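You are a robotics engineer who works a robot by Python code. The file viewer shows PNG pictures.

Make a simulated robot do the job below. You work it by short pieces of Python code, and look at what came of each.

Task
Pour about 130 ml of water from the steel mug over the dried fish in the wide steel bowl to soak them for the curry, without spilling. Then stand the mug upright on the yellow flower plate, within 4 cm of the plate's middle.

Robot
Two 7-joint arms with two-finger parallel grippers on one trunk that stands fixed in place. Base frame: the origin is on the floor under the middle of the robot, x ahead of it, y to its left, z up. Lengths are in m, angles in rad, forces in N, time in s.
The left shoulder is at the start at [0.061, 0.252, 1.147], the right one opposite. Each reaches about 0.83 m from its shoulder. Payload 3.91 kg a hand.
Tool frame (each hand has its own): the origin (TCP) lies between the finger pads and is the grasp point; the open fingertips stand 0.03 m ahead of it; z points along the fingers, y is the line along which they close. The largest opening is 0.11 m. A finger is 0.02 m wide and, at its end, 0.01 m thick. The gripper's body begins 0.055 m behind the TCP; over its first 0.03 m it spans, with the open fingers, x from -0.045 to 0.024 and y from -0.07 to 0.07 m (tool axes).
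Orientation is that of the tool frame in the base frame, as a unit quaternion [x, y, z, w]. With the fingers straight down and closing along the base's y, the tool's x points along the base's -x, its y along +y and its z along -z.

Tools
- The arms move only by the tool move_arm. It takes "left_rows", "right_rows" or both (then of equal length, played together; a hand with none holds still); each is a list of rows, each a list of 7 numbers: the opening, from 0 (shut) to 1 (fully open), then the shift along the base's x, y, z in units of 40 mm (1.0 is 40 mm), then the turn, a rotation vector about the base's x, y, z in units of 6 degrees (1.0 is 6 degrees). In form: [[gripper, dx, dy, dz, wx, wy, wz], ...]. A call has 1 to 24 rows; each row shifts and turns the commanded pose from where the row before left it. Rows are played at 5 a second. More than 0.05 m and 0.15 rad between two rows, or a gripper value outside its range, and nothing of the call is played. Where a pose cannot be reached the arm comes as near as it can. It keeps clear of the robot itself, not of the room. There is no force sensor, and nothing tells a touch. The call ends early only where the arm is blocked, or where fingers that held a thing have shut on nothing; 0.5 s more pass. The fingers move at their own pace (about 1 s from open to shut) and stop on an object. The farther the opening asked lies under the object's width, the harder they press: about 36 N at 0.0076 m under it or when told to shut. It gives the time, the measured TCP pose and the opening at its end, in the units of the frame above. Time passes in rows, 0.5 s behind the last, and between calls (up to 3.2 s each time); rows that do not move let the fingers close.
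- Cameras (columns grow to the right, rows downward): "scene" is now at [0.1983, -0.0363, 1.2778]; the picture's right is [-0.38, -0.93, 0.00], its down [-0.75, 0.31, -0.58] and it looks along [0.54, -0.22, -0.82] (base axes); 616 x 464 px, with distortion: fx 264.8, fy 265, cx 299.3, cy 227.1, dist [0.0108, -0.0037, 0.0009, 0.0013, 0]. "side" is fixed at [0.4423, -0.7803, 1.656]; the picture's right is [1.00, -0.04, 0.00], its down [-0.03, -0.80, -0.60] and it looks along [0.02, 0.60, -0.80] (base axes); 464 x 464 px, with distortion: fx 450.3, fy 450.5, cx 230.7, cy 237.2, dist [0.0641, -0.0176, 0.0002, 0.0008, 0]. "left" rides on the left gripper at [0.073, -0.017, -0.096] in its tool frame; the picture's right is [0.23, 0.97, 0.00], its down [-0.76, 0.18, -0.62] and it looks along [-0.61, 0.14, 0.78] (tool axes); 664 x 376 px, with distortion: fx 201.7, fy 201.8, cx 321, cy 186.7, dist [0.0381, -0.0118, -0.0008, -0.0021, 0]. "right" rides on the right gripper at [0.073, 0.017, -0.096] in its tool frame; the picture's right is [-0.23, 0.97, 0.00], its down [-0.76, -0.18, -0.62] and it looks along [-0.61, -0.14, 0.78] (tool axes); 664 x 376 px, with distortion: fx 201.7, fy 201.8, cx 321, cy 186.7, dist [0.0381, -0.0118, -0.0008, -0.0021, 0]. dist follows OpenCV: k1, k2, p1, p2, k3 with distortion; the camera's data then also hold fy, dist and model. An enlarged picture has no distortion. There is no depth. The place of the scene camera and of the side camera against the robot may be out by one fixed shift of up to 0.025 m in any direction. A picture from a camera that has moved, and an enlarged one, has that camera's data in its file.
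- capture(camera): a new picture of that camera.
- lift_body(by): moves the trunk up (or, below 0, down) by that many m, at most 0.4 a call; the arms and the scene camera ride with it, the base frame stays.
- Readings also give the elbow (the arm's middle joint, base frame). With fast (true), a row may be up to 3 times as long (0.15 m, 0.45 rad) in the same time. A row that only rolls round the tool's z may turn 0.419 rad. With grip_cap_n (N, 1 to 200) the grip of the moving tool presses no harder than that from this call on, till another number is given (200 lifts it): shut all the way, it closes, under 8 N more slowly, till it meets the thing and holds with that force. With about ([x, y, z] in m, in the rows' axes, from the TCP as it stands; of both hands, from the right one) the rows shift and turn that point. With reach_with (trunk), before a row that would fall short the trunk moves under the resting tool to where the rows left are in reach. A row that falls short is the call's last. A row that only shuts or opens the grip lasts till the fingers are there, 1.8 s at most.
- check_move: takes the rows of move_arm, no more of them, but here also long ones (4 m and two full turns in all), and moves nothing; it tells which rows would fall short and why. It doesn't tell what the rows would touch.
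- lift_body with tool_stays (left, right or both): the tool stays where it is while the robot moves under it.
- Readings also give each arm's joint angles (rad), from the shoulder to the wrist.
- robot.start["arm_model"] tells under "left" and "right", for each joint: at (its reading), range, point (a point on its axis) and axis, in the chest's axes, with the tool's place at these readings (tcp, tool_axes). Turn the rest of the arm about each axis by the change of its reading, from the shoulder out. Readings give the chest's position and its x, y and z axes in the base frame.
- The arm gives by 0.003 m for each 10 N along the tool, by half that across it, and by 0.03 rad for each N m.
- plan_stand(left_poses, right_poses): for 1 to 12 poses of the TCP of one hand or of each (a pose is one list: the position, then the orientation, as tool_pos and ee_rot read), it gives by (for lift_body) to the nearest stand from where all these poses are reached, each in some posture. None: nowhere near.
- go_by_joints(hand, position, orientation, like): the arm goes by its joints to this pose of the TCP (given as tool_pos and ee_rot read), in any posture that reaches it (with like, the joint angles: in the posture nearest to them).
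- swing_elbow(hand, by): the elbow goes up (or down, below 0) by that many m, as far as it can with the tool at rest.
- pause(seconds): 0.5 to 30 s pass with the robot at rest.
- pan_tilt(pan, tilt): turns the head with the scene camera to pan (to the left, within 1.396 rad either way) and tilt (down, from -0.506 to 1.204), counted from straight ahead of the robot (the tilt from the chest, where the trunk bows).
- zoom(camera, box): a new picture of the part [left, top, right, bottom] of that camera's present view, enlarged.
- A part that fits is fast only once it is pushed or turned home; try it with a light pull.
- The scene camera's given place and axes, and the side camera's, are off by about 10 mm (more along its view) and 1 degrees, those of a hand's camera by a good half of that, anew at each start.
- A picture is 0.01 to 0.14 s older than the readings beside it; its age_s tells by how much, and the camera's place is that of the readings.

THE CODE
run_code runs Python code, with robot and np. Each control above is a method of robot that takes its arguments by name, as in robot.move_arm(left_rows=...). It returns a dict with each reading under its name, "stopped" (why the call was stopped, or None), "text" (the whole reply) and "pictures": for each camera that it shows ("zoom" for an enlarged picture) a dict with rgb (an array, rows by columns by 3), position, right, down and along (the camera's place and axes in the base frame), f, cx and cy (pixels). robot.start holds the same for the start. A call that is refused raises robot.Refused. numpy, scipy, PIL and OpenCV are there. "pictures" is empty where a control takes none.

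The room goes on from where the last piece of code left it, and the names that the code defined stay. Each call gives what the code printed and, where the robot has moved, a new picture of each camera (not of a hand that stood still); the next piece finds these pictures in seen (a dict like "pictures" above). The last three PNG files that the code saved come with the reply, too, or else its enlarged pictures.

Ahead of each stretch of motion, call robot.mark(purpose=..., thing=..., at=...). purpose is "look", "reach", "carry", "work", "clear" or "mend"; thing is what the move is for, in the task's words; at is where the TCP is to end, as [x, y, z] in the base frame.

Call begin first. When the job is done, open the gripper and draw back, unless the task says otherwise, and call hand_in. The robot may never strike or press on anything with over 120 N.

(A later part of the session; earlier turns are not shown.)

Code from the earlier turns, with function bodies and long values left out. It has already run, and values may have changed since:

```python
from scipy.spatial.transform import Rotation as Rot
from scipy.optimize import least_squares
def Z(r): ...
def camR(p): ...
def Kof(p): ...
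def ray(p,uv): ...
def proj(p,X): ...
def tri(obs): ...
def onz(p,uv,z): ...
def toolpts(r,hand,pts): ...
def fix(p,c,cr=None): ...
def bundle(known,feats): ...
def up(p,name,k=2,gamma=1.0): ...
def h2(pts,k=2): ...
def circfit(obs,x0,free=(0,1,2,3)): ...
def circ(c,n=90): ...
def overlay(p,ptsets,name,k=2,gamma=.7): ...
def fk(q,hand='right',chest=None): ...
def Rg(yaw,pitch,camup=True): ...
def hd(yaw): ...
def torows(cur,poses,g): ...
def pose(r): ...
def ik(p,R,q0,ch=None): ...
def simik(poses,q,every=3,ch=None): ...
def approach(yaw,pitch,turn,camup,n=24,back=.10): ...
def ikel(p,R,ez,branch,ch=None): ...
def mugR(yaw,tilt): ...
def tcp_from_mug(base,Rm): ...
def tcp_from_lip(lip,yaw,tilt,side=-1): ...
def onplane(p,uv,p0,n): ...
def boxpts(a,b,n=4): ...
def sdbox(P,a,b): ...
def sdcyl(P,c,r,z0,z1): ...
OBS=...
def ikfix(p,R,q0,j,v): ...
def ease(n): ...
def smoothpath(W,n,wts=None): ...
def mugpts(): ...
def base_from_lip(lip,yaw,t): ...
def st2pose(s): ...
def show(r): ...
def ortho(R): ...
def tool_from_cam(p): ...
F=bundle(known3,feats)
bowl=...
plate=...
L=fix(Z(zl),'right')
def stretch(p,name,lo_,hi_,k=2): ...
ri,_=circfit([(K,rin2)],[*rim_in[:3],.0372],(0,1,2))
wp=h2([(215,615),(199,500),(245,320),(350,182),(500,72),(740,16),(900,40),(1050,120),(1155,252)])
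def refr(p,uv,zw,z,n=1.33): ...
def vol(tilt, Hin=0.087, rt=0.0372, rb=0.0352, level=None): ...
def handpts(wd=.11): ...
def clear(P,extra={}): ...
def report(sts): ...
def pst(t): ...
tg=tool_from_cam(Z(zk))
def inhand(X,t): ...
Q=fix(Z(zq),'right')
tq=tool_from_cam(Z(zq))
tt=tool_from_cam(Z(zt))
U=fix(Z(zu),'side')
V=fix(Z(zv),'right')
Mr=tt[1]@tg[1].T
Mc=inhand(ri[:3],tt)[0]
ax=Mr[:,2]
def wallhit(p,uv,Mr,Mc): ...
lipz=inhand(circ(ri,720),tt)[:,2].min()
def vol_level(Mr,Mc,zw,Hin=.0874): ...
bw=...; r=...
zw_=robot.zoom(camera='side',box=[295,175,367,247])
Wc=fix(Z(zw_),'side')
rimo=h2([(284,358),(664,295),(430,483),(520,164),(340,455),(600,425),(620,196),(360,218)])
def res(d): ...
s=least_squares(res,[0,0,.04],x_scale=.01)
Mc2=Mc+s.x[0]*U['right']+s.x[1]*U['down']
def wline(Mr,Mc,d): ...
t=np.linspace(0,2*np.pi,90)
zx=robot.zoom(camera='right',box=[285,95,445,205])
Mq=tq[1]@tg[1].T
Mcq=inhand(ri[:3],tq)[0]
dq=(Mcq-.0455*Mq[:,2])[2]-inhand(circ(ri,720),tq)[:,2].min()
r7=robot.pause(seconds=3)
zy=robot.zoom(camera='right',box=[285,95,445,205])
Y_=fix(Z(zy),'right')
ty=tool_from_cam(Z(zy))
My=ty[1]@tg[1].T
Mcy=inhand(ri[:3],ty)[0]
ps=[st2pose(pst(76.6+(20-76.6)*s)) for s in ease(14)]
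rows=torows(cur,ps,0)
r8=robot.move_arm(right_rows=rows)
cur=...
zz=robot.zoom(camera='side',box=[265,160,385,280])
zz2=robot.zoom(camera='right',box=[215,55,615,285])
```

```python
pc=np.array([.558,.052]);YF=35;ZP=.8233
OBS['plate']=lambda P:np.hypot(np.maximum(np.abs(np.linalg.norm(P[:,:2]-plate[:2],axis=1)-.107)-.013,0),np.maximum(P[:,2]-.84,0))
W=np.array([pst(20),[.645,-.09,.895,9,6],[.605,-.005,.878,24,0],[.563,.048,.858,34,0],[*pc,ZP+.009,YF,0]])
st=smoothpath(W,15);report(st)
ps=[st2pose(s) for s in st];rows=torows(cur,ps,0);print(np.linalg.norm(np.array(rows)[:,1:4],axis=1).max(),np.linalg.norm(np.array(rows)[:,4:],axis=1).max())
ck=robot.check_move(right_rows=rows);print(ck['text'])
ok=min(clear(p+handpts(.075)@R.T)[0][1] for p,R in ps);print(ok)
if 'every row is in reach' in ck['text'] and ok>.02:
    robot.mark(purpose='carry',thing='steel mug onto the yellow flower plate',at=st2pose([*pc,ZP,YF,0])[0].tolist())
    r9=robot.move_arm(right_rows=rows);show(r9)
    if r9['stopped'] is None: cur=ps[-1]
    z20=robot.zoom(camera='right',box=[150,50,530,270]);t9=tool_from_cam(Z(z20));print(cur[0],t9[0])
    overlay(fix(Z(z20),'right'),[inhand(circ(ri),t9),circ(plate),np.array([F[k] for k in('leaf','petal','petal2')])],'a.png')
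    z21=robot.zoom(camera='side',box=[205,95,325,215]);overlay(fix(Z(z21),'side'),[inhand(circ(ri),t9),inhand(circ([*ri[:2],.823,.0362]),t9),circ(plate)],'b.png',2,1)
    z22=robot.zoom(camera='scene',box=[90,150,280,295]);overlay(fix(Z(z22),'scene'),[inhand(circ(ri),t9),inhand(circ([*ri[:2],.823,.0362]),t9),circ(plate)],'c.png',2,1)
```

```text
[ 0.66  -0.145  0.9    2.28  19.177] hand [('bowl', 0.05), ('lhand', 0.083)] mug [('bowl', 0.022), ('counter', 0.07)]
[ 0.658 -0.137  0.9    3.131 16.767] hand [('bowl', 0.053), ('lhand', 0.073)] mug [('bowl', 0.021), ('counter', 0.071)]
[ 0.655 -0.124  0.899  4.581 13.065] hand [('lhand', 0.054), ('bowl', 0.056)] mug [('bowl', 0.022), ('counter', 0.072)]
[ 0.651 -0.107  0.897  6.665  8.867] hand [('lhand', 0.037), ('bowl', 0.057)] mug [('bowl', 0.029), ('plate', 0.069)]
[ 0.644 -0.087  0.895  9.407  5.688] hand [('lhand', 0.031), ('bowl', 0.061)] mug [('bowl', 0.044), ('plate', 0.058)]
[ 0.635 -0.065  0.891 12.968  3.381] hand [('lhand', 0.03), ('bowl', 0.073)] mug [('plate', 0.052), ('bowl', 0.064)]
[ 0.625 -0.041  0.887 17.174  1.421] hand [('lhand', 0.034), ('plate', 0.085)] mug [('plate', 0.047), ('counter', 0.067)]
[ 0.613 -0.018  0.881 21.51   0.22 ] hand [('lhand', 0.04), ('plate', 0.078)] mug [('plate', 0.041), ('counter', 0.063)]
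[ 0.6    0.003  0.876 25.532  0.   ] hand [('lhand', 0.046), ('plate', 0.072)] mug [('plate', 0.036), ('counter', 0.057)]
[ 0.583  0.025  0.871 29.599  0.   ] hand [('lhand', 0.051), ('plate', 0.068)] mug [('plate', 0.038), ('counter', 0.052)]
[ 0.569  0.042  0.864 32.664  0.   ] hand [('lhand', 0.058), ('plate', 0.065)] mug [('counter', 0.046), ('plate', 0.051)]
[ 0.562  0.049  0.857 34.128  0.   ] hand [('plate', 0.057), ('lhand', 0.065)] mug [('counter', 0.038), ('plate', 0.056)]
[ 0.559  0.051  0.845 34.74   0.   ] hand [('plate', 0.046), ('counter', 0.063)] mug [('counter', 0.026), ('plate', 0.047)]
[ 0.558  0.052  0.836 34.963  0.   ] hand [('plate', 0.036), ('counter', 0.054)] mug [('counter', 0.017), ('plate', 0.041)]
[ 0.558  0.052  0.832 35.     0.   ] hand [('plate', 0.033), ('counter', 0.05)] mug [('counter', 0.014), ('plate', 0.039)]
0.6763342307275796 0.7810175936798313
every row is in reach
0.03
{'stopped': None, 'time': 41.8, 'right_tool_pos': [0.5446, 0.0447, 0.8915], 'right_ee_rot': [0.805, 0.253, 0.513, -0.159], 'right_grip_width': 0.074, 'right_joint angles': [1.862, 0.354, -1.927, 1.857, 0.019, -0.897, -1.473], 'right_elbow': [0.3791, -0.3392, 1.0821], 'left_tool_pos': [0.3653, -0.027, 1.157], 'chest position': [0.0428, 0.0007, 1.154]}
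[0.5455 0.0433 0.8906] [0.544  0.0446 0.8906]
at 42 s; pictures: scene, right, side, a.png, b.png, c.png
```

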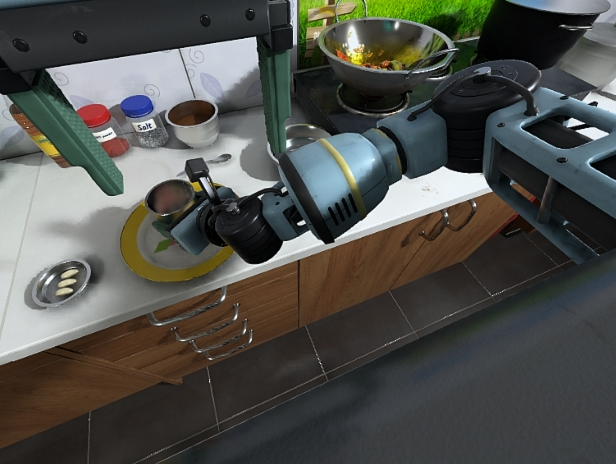

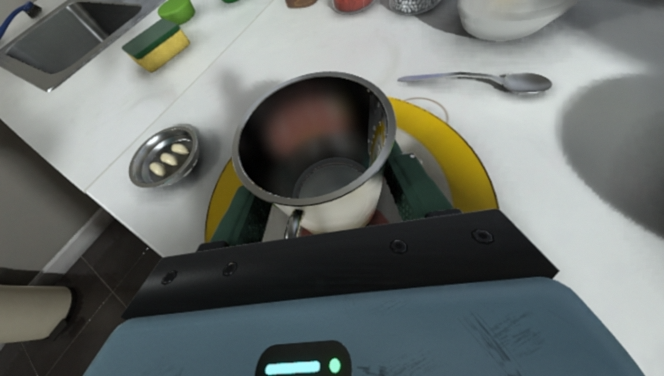

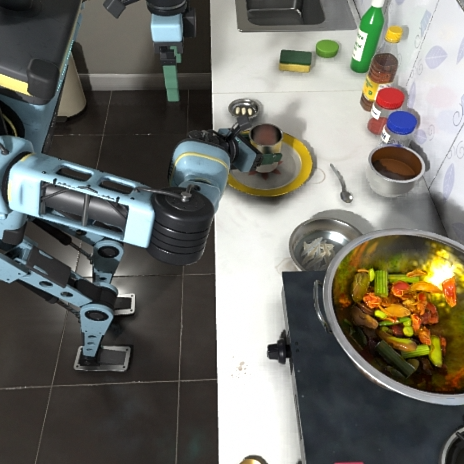

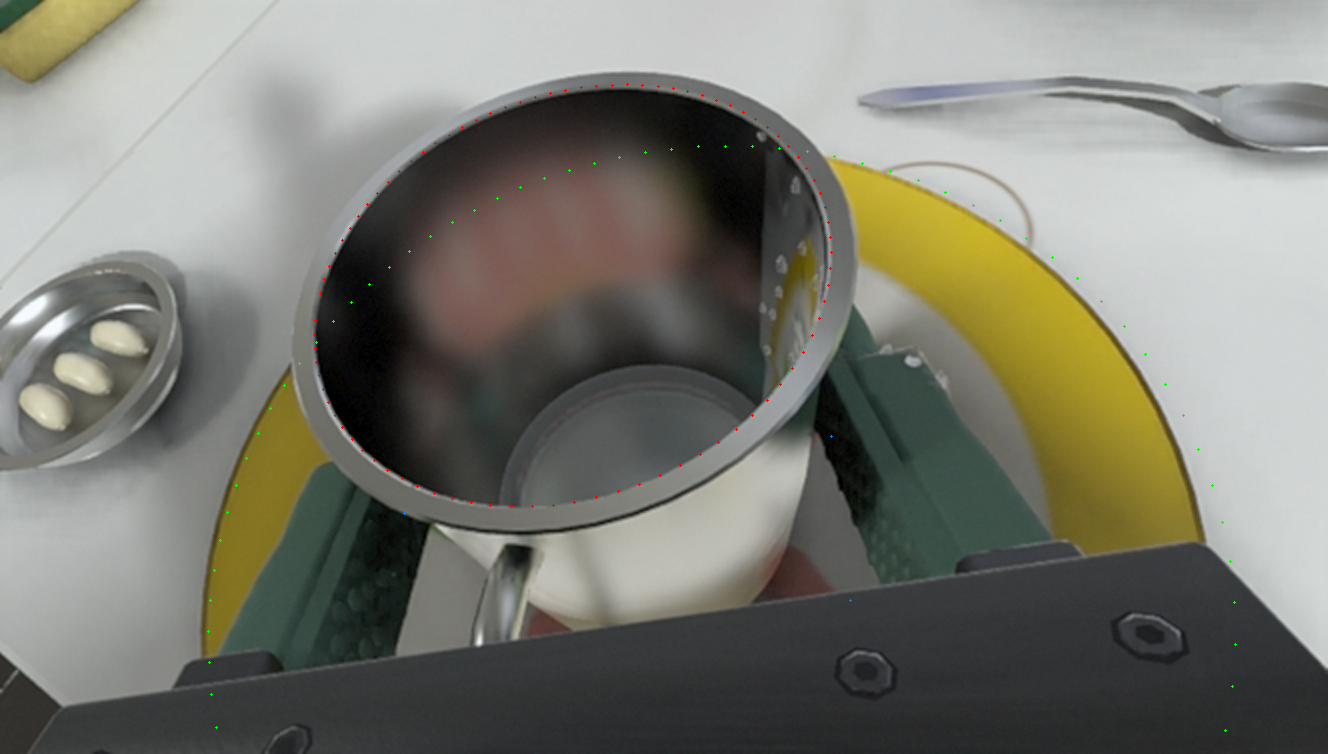

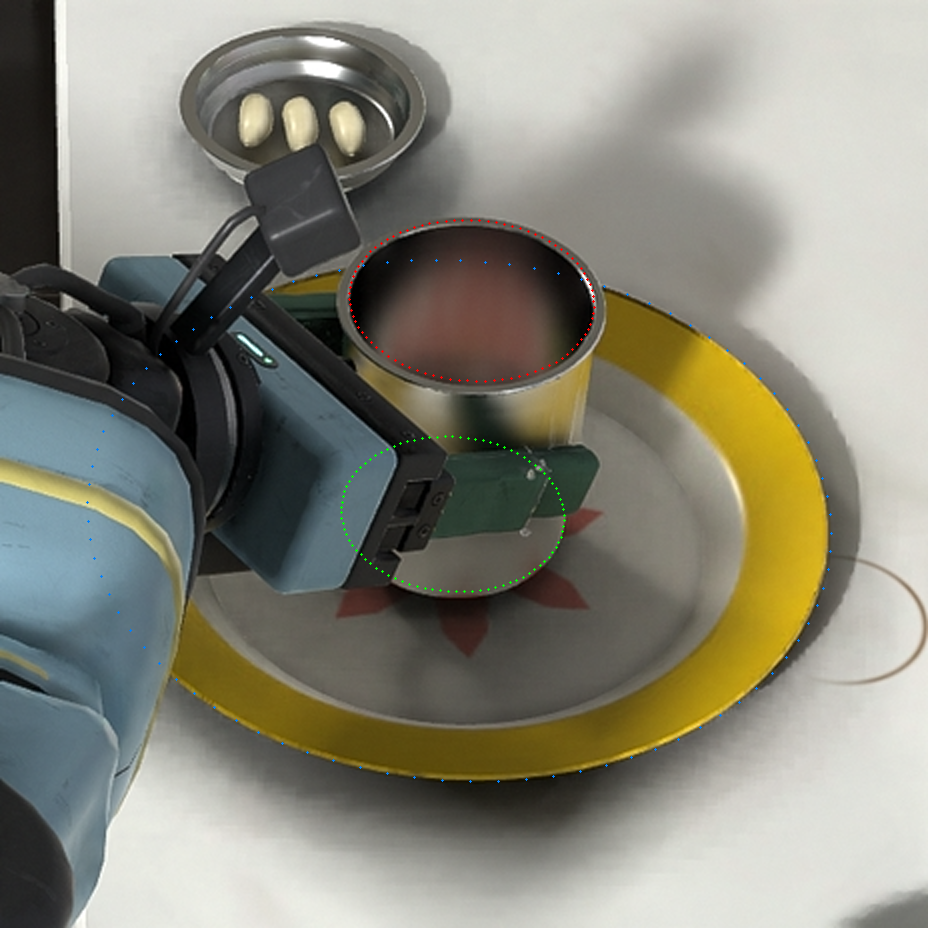

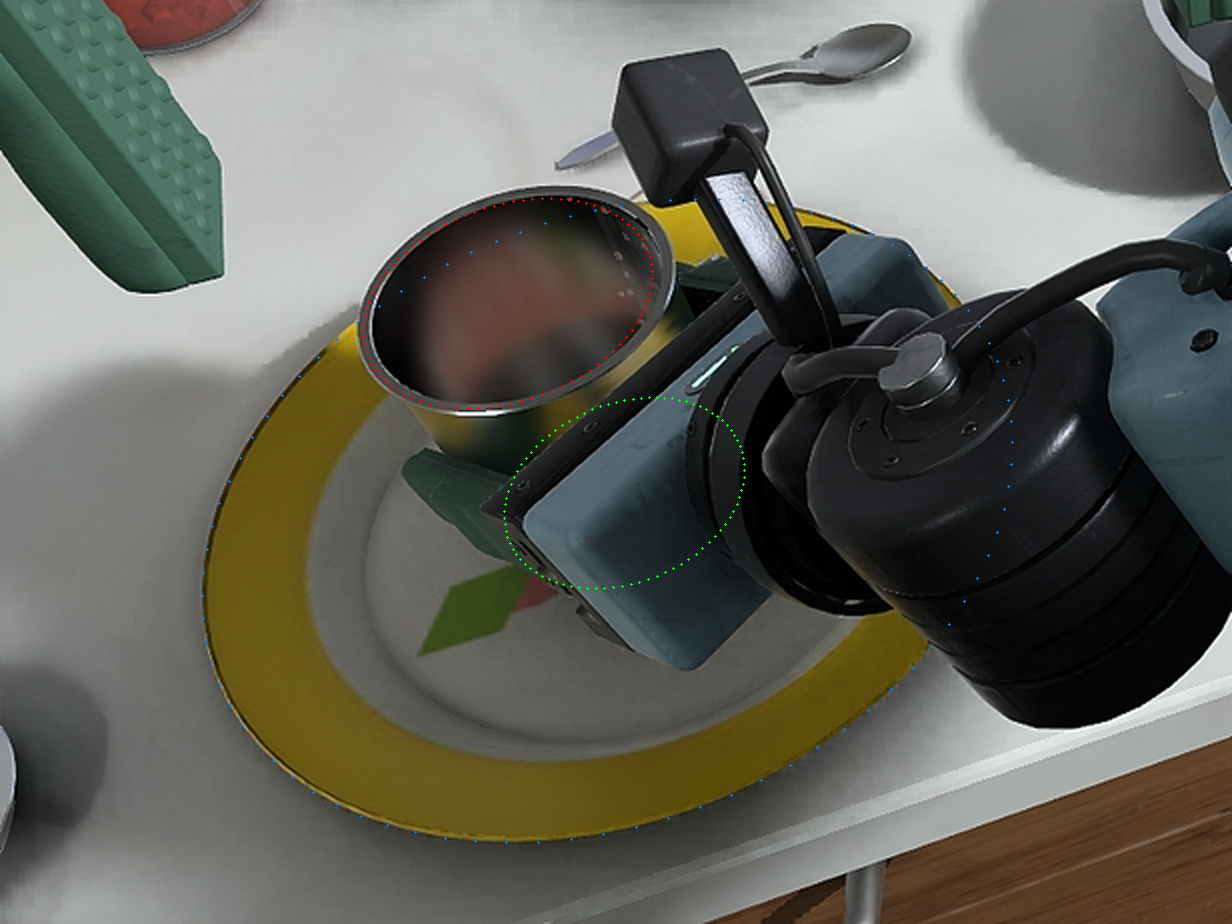

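```python
c9=inhand(ri[:3],t9)[0];f20=fix(Z(z20),'right')
pts=h2([(499,500),(510,460),(550,403),(600,375),(660,365),(720,378),(758,403)])
M9=t9[1]@tg[1].T
d=np.array([wallhit(f20,uv,M9,c9)[1][2] for uv in pts]);d0=np.array([wallhit(L,uv,np.eye(3),ri[:3])[1][2] for uv in wp]);print(d,d0)
print('poured',vol_level(np.eye(3),np.zeros(3),d0.mean())-vol_level(np.eye(3),np.zeros(3),d.mean()))
x,r=circfit([(f20,pts)],[*c9[:2],.85,.035],(2,3));print(x[2]-c9[2],x[3],r)
ps=[(cur[0]+[0,0,-dz],cur[1]) for dz in(.003,.0065,.009,.0105)]
r10=robot.move_arm(right_rows=torows(cur,ps,0));show(r10);cur=ps[-1]
z23=robot.zoom(camera='right',box=[150,50,530,270]);t10=tool_from_cam(Z(z23));print(t10[0]-t9[0],Rot.from_matrix(t10[1]@t9[1].T).as_rotvec())
overlay(fix(Z(z23),'right'),[inhand(circ(ri),t10),circ(plate)],'a.png')
z24=robot.zoom(camera='side',box=[205,95,325,215]);overlay(fix(Z(z24),'side'),[inhand(circ(ri),t10),inhand(circ([*ri[:2],.823,.0362]),t10),circ(plate)],'b.png',2,1)
```

```text
[-0.077  -0.0782 -0.0779 -0.0786 -0.0788 -0.0785 -0.0778] [-0.0434 -0.0441 -0.0449 -0.0455 -0.0451 -0.0451 -0.0454 -0.0453 -0.0451]
poured 132.6334954285714
-0.0808056030031753 0.03648164201020072 [-0.14 -0.39  0.21 -0.06 -0.04  0.15  0.28]
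{'stopped': None, 'time': 42.8, 'right_tool_pos': [0.5454, 0.0436, 0.8816], 'right_ee_rot': [0.804, 0.253, 0.514, -0.159], 'right_grip_width': 0.074, 'right_joint angles': [1.838, 0.353, -1.929, 1.843, -0.01, -0.894, -1.464], 'right_elbow': [0.3749, -0.3434, 1.0783], 'left_tool_pos': [0.365, -0.0273, 1.1571], 'chest position': [0.0425, 0.0005, 1.1541]}
[-0.0005  0.0009 -0.0078] [ 0.003  -0.0017 -0.0003]
at 43 s; pictures: scene, right, side, a.png, b.png
```

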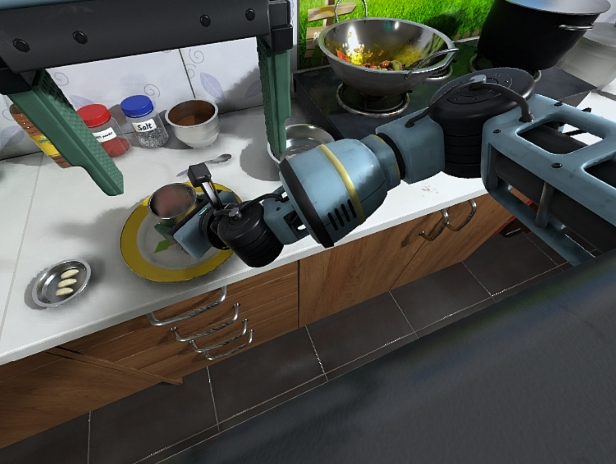

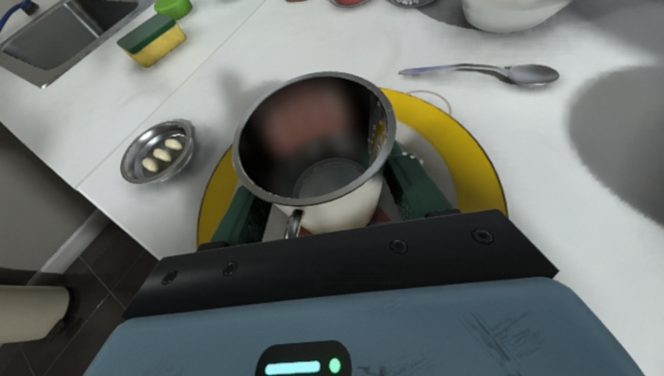

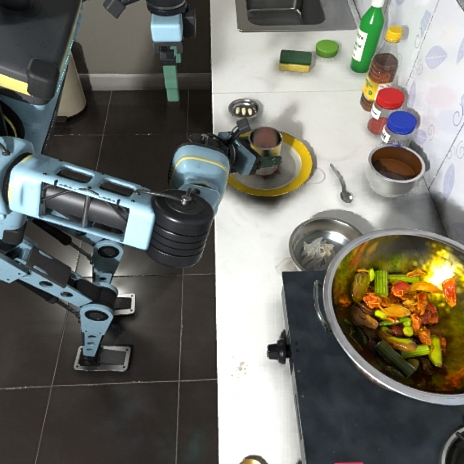

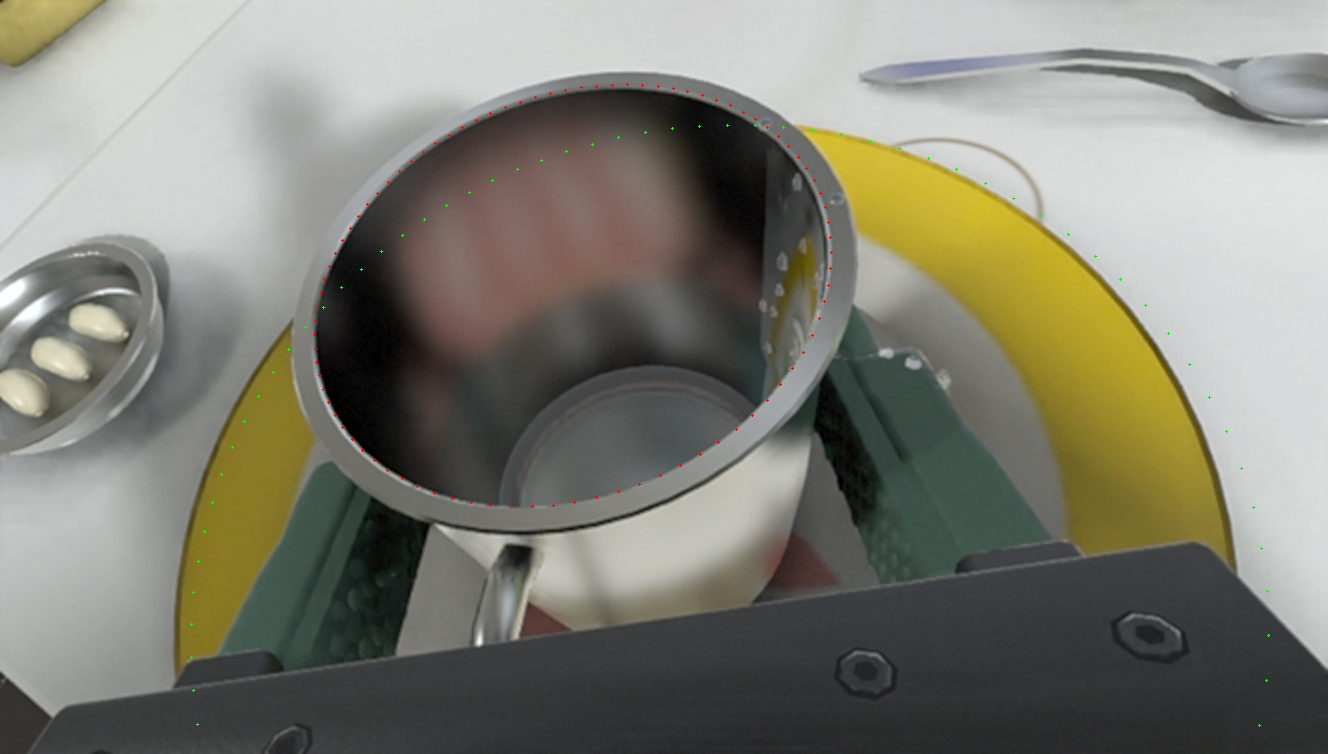

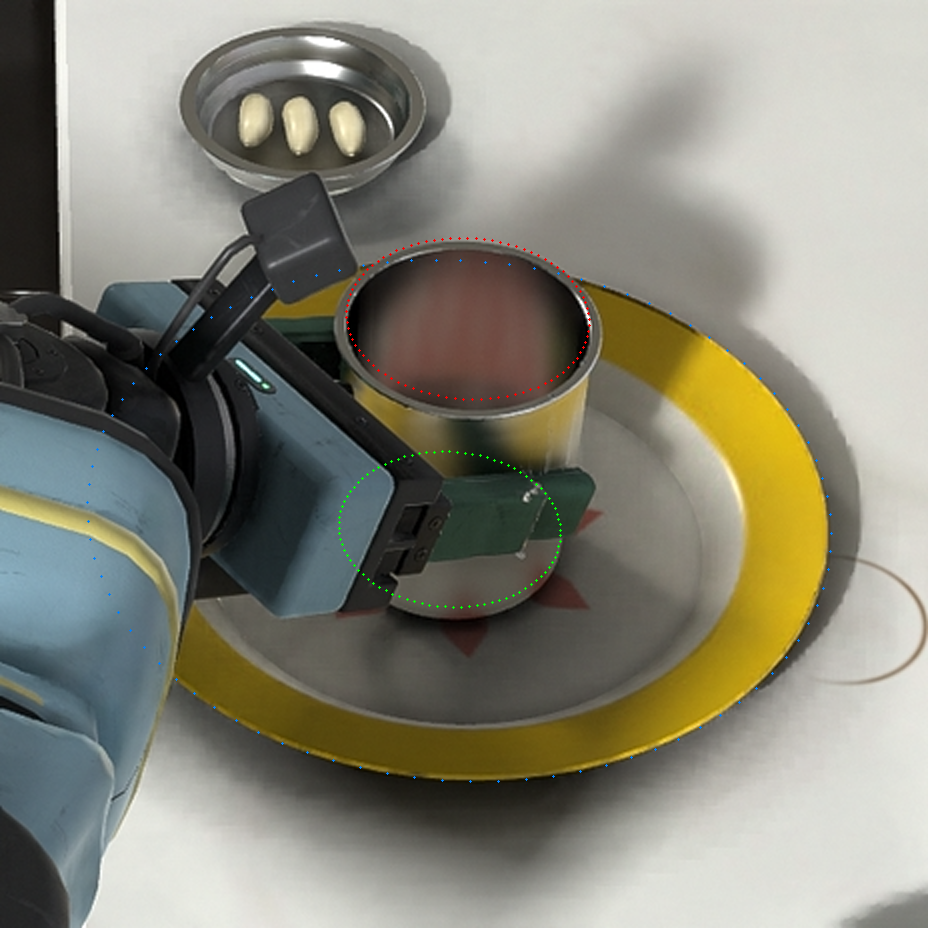

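```python
z25=robot.zoom(camera='scene',box=[125,160,235,243]);z26=robot.zoom(camera='left',box=[270,135,410,215]);z27=robot.zoom(camera='side',box=[228,112,304,188])
exp=[*plate[:2],.9148,.0409]
for z,c,n in((z25,'scene','a.png'),(z26,'left','b.png'),(z27,'side','c.png')):overlay(fix(Z(z),c),[circ(exp)],n,2,.8)
```

```text
at 43 s; pictures: a.png, b.png, c.png
```

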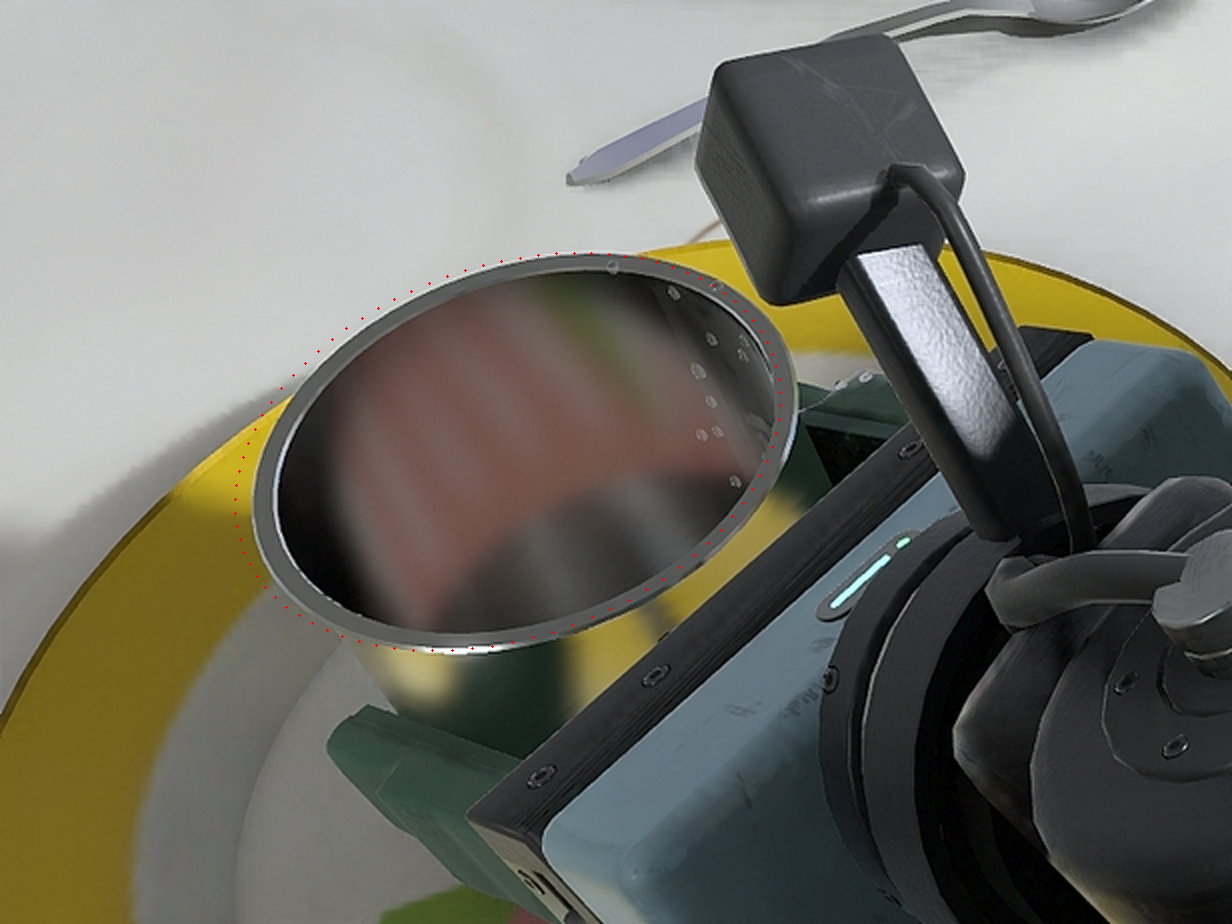

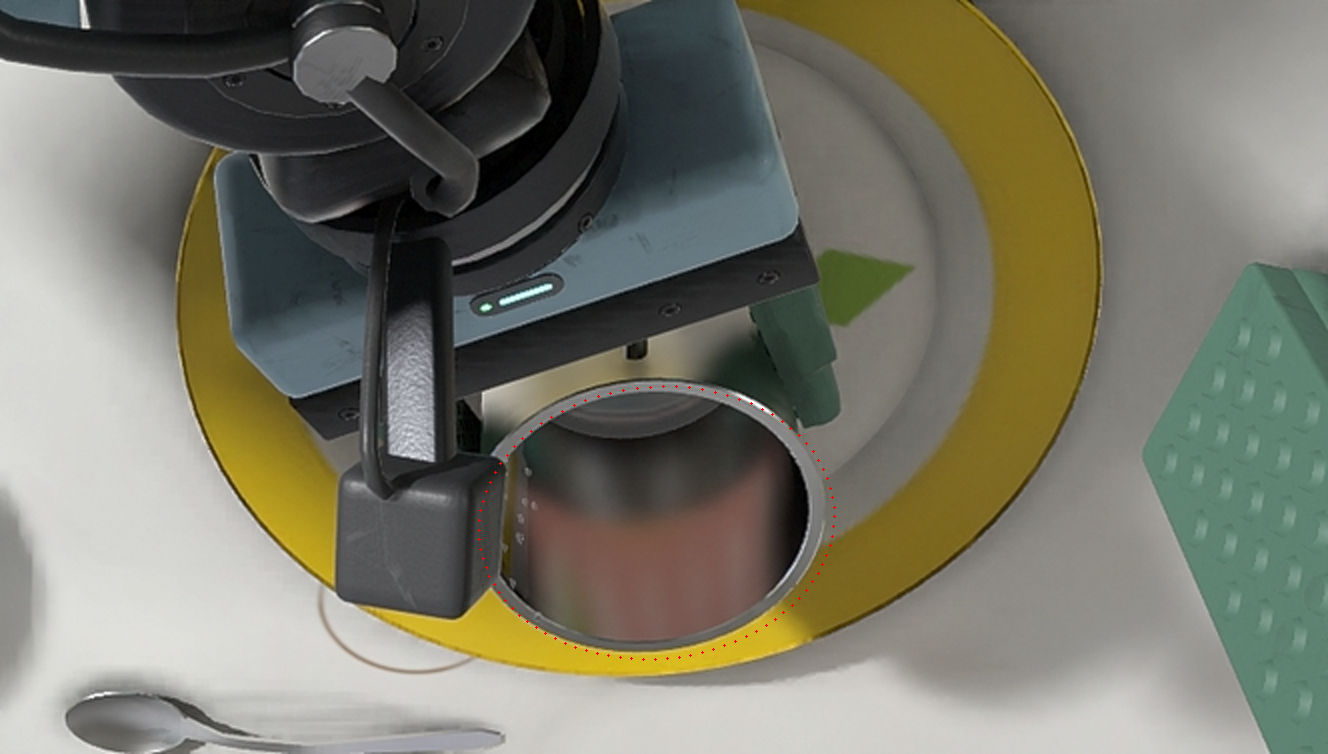

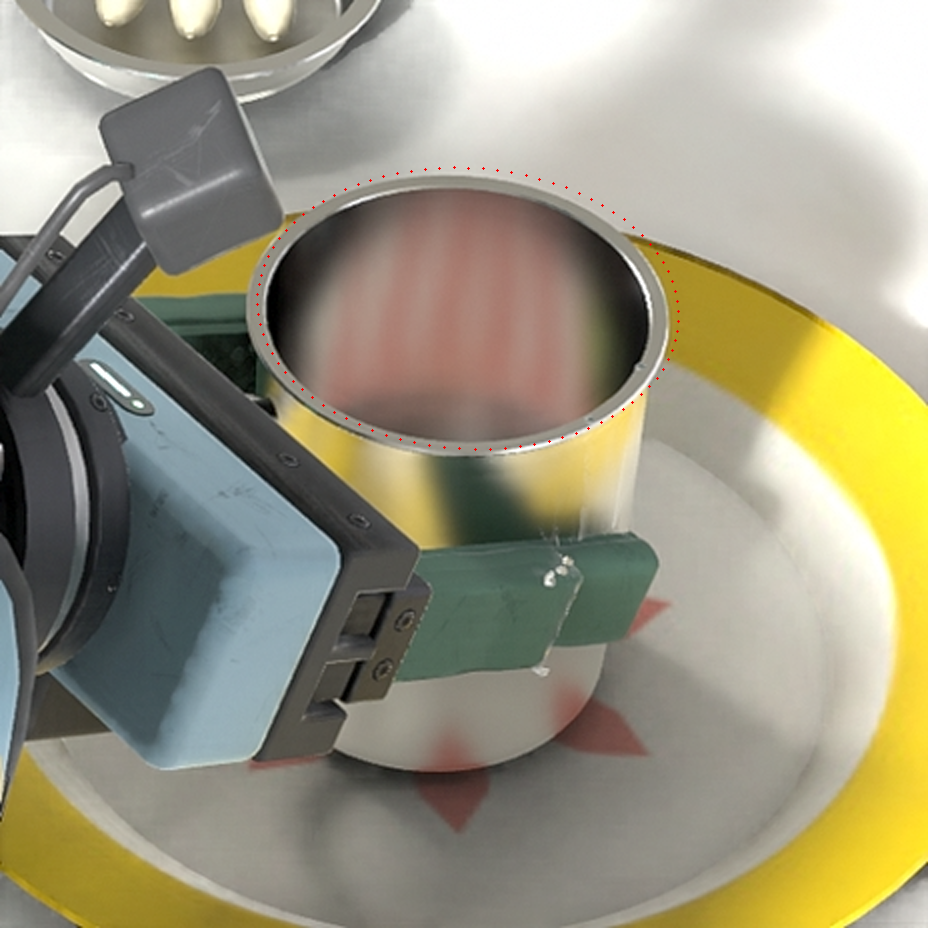

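```python
x,r=circfit([(fix(Z(z25),'scene'),h2([(251,505),(798,400),(585,253),(450,650),(380,317),(700,564)])),(fix(Z(z26),'left'),h2([(650,379),(826,505),(645,652),(520,428),(520,608)])),(fix(Z(z27),'side'),h2([(246,305),(669,320),(455,174),(470,455)]))],exp);print(x,r)
gap=x[2]-(F['plate'][2]+.0915);print('gap',gap)
if gap<.004:
    robot.mark(purpose='clear',thing='steel mug',at=(cur[0]-.105*hd(YF)+[0,0,.03]).tolist())
    dz=max(gap,0)
    ps=[(cur[0]+[0,0,-dz],cur[1])]*3;p1=ps[0][0]
    ps+=[(p1+s*(-.105*hd(YF)+np.array([0,0,.03])),cur[1]) for s in ease(8)]
    for p,R in ps[3:]:print(clear(p+handpts()@R.T))
    rows=torows(cur,ps,[0 if dz>.001 else .8]+[1]*10)
    ck=robot.check_move(right_rows=rows);print(ck['text'])
    print(simik(ps,r10['right_joint angles'],4)[-1])
    if 'every row is in reach' in ck['text'] and min(OBS['lhand'](p+handpts()@R.T).min() for p,R in ps)>.025:
        r11=robot.move_arm(right_rows=rows);show(r11);cur=ps[-1]
```

```text
[0.5562 0.0502 0.9156 0.0407] [ 0.12  0.46  0.54 -0.37  0.35 -0.13  0.01 -0.08 -0.05 -0.23 -1.37  0.41  0.26 -0.19  0.27]
gap 0.0006117378369447923
[('plate', 0.023), ('counter', 0.04)]
[('plate', 0.026), ('counter', 0.044)]
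[('plate', 0.031), ('counter', 0.049)]
[('plate', 0.036), ('counter', 0.054)]
[('plate', 0.039), ('counter', 0.06)]
[('plate', 0.043), ('counter', 0.065)]
[('plate', 0.047), ('counter', 0.068)]
[('plate', 0.048), ('counter', 0.069)]
every row is in reach
3 [ 1.83  0.36 -1.93  1.85 -0.02 -0.89 -1.46] 0.0 elb [ 0.37 -0.34  1.08] wr [ 0.4  -0.06  0.96]
7 [ 1.85  0.5  -1.96  2.13 -0.06 -1.03 -1.47] 0.0 elb [ 0.36 -0.39  1.08] wr [ 0.34 -0.1   0.98]
10 [ 1.85  0.57 -1.97  2.25 -0.08 -1.09 -1.47] 0.0 elb [ 0.35 -0.41  1.09] wr [ 0.32 -0.12  0.99]
[ 1.8547  0.5679 -1.9721  2.2528 -0.079  -1.0923 -1.4713]
{'stopped': None, 'time': 45.8, 'right_tool_pos': [0.4583, -0.016, 0.9097], 'right_ee_rot': [0.805, 0.252, 0.513, -0.16], 'right_grip_width': 0.1101, 'right_joint angles': [1.854, 0.56, -1.976, 2.251, -0.082, -1.101, -1.466], 'right_elbow': [0.3517, -0.4078, 1.0855], 'left_tool_pos': [0.3651, -0.027, 1.1569], 'chest position': [0.0435, -0.0005, 1.156]}
at 46 s; pictures: scene, right, side
```

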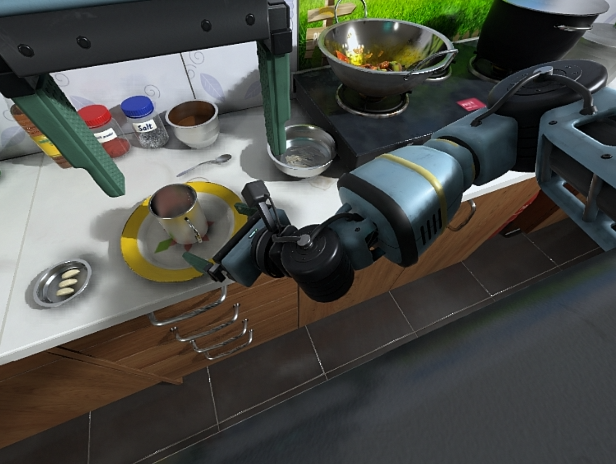

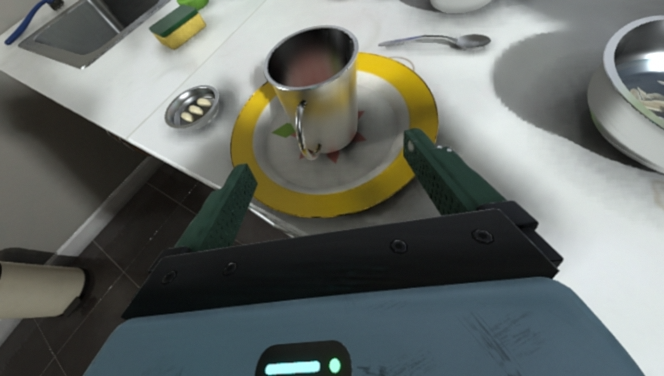

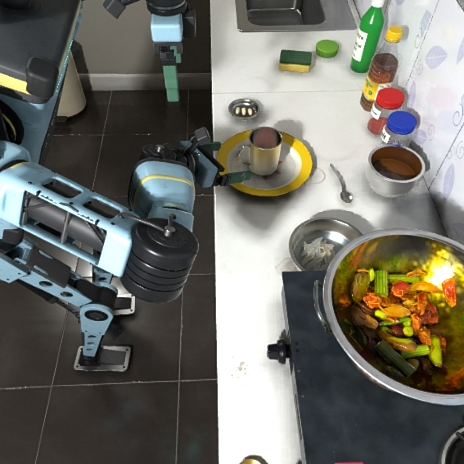

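```python
a=robot.zoom(camera='side',box=[205,110,385,290]);overlay(fix(Z(a),'side'),[circ(x),circ(plate),circ(bowl)],'a.png',2,1.1)
b=robot.zoom(camera='scene',box=[225,100,365,205]);up(Z(b),'b.png',2,1)
c=robot.zoom(camera='right',box=[380,0,664,190]);up(Z(c),'c.png',2,1);
```

```text
at 46 s; pictures: a.png, b.png, c.png
```

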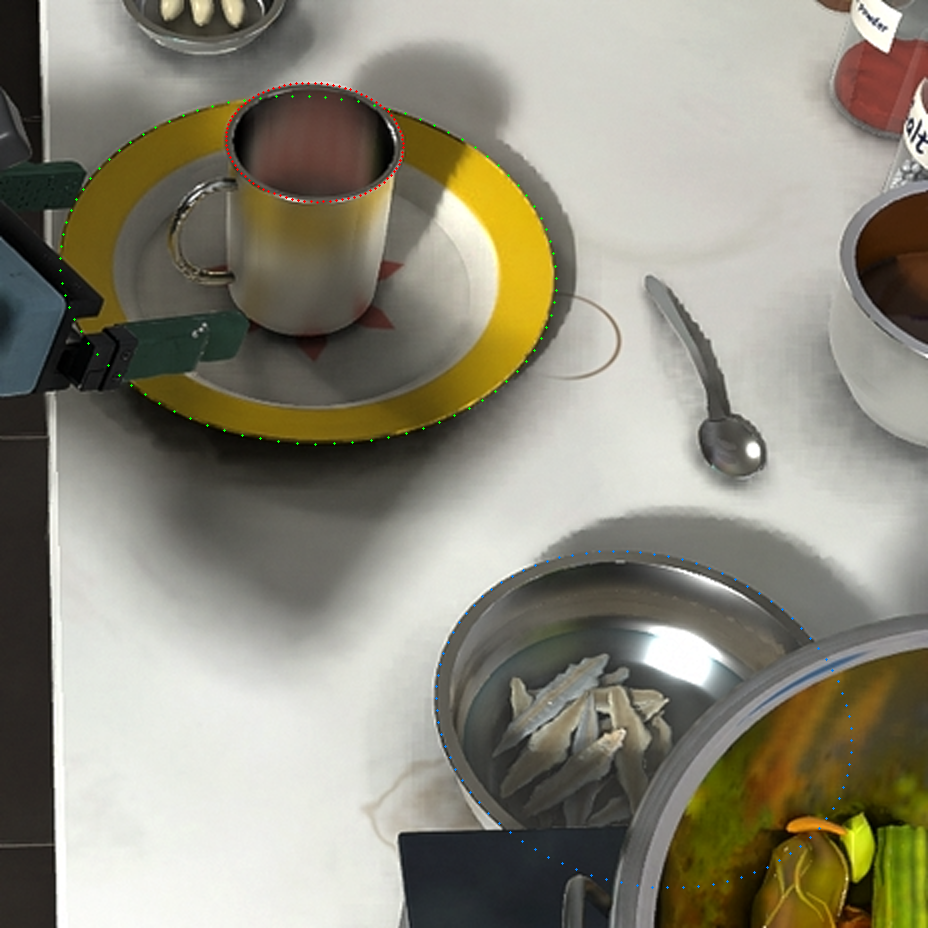

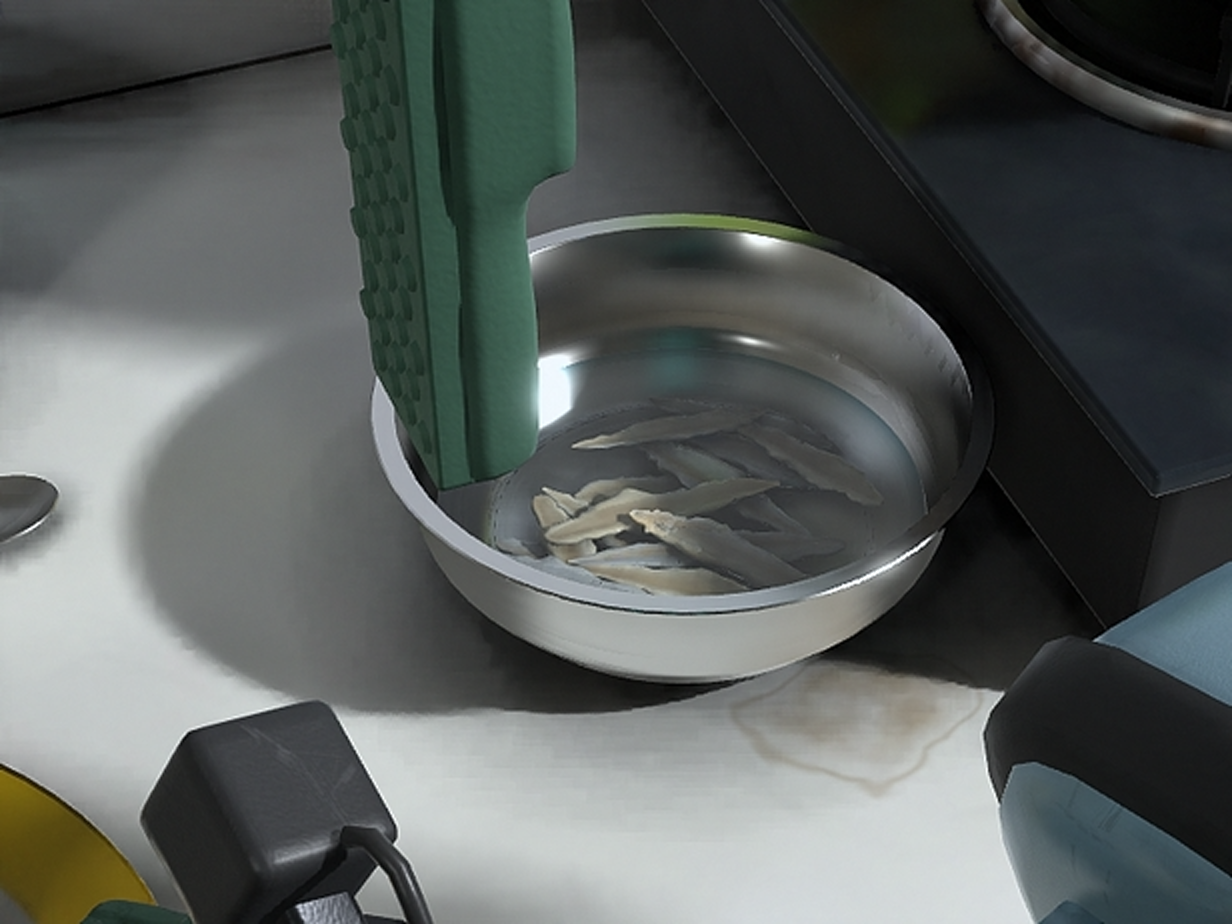

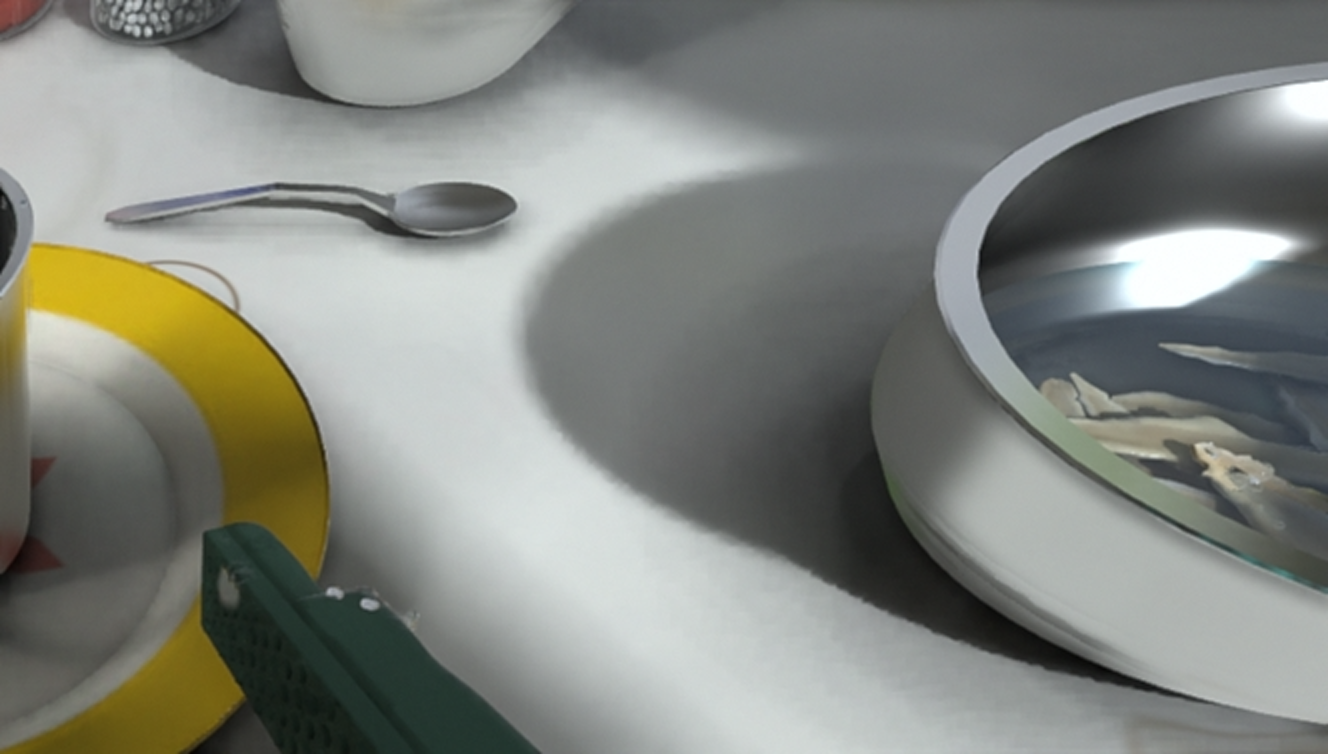

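Request:
hand_in()

```text
Handed in.
```

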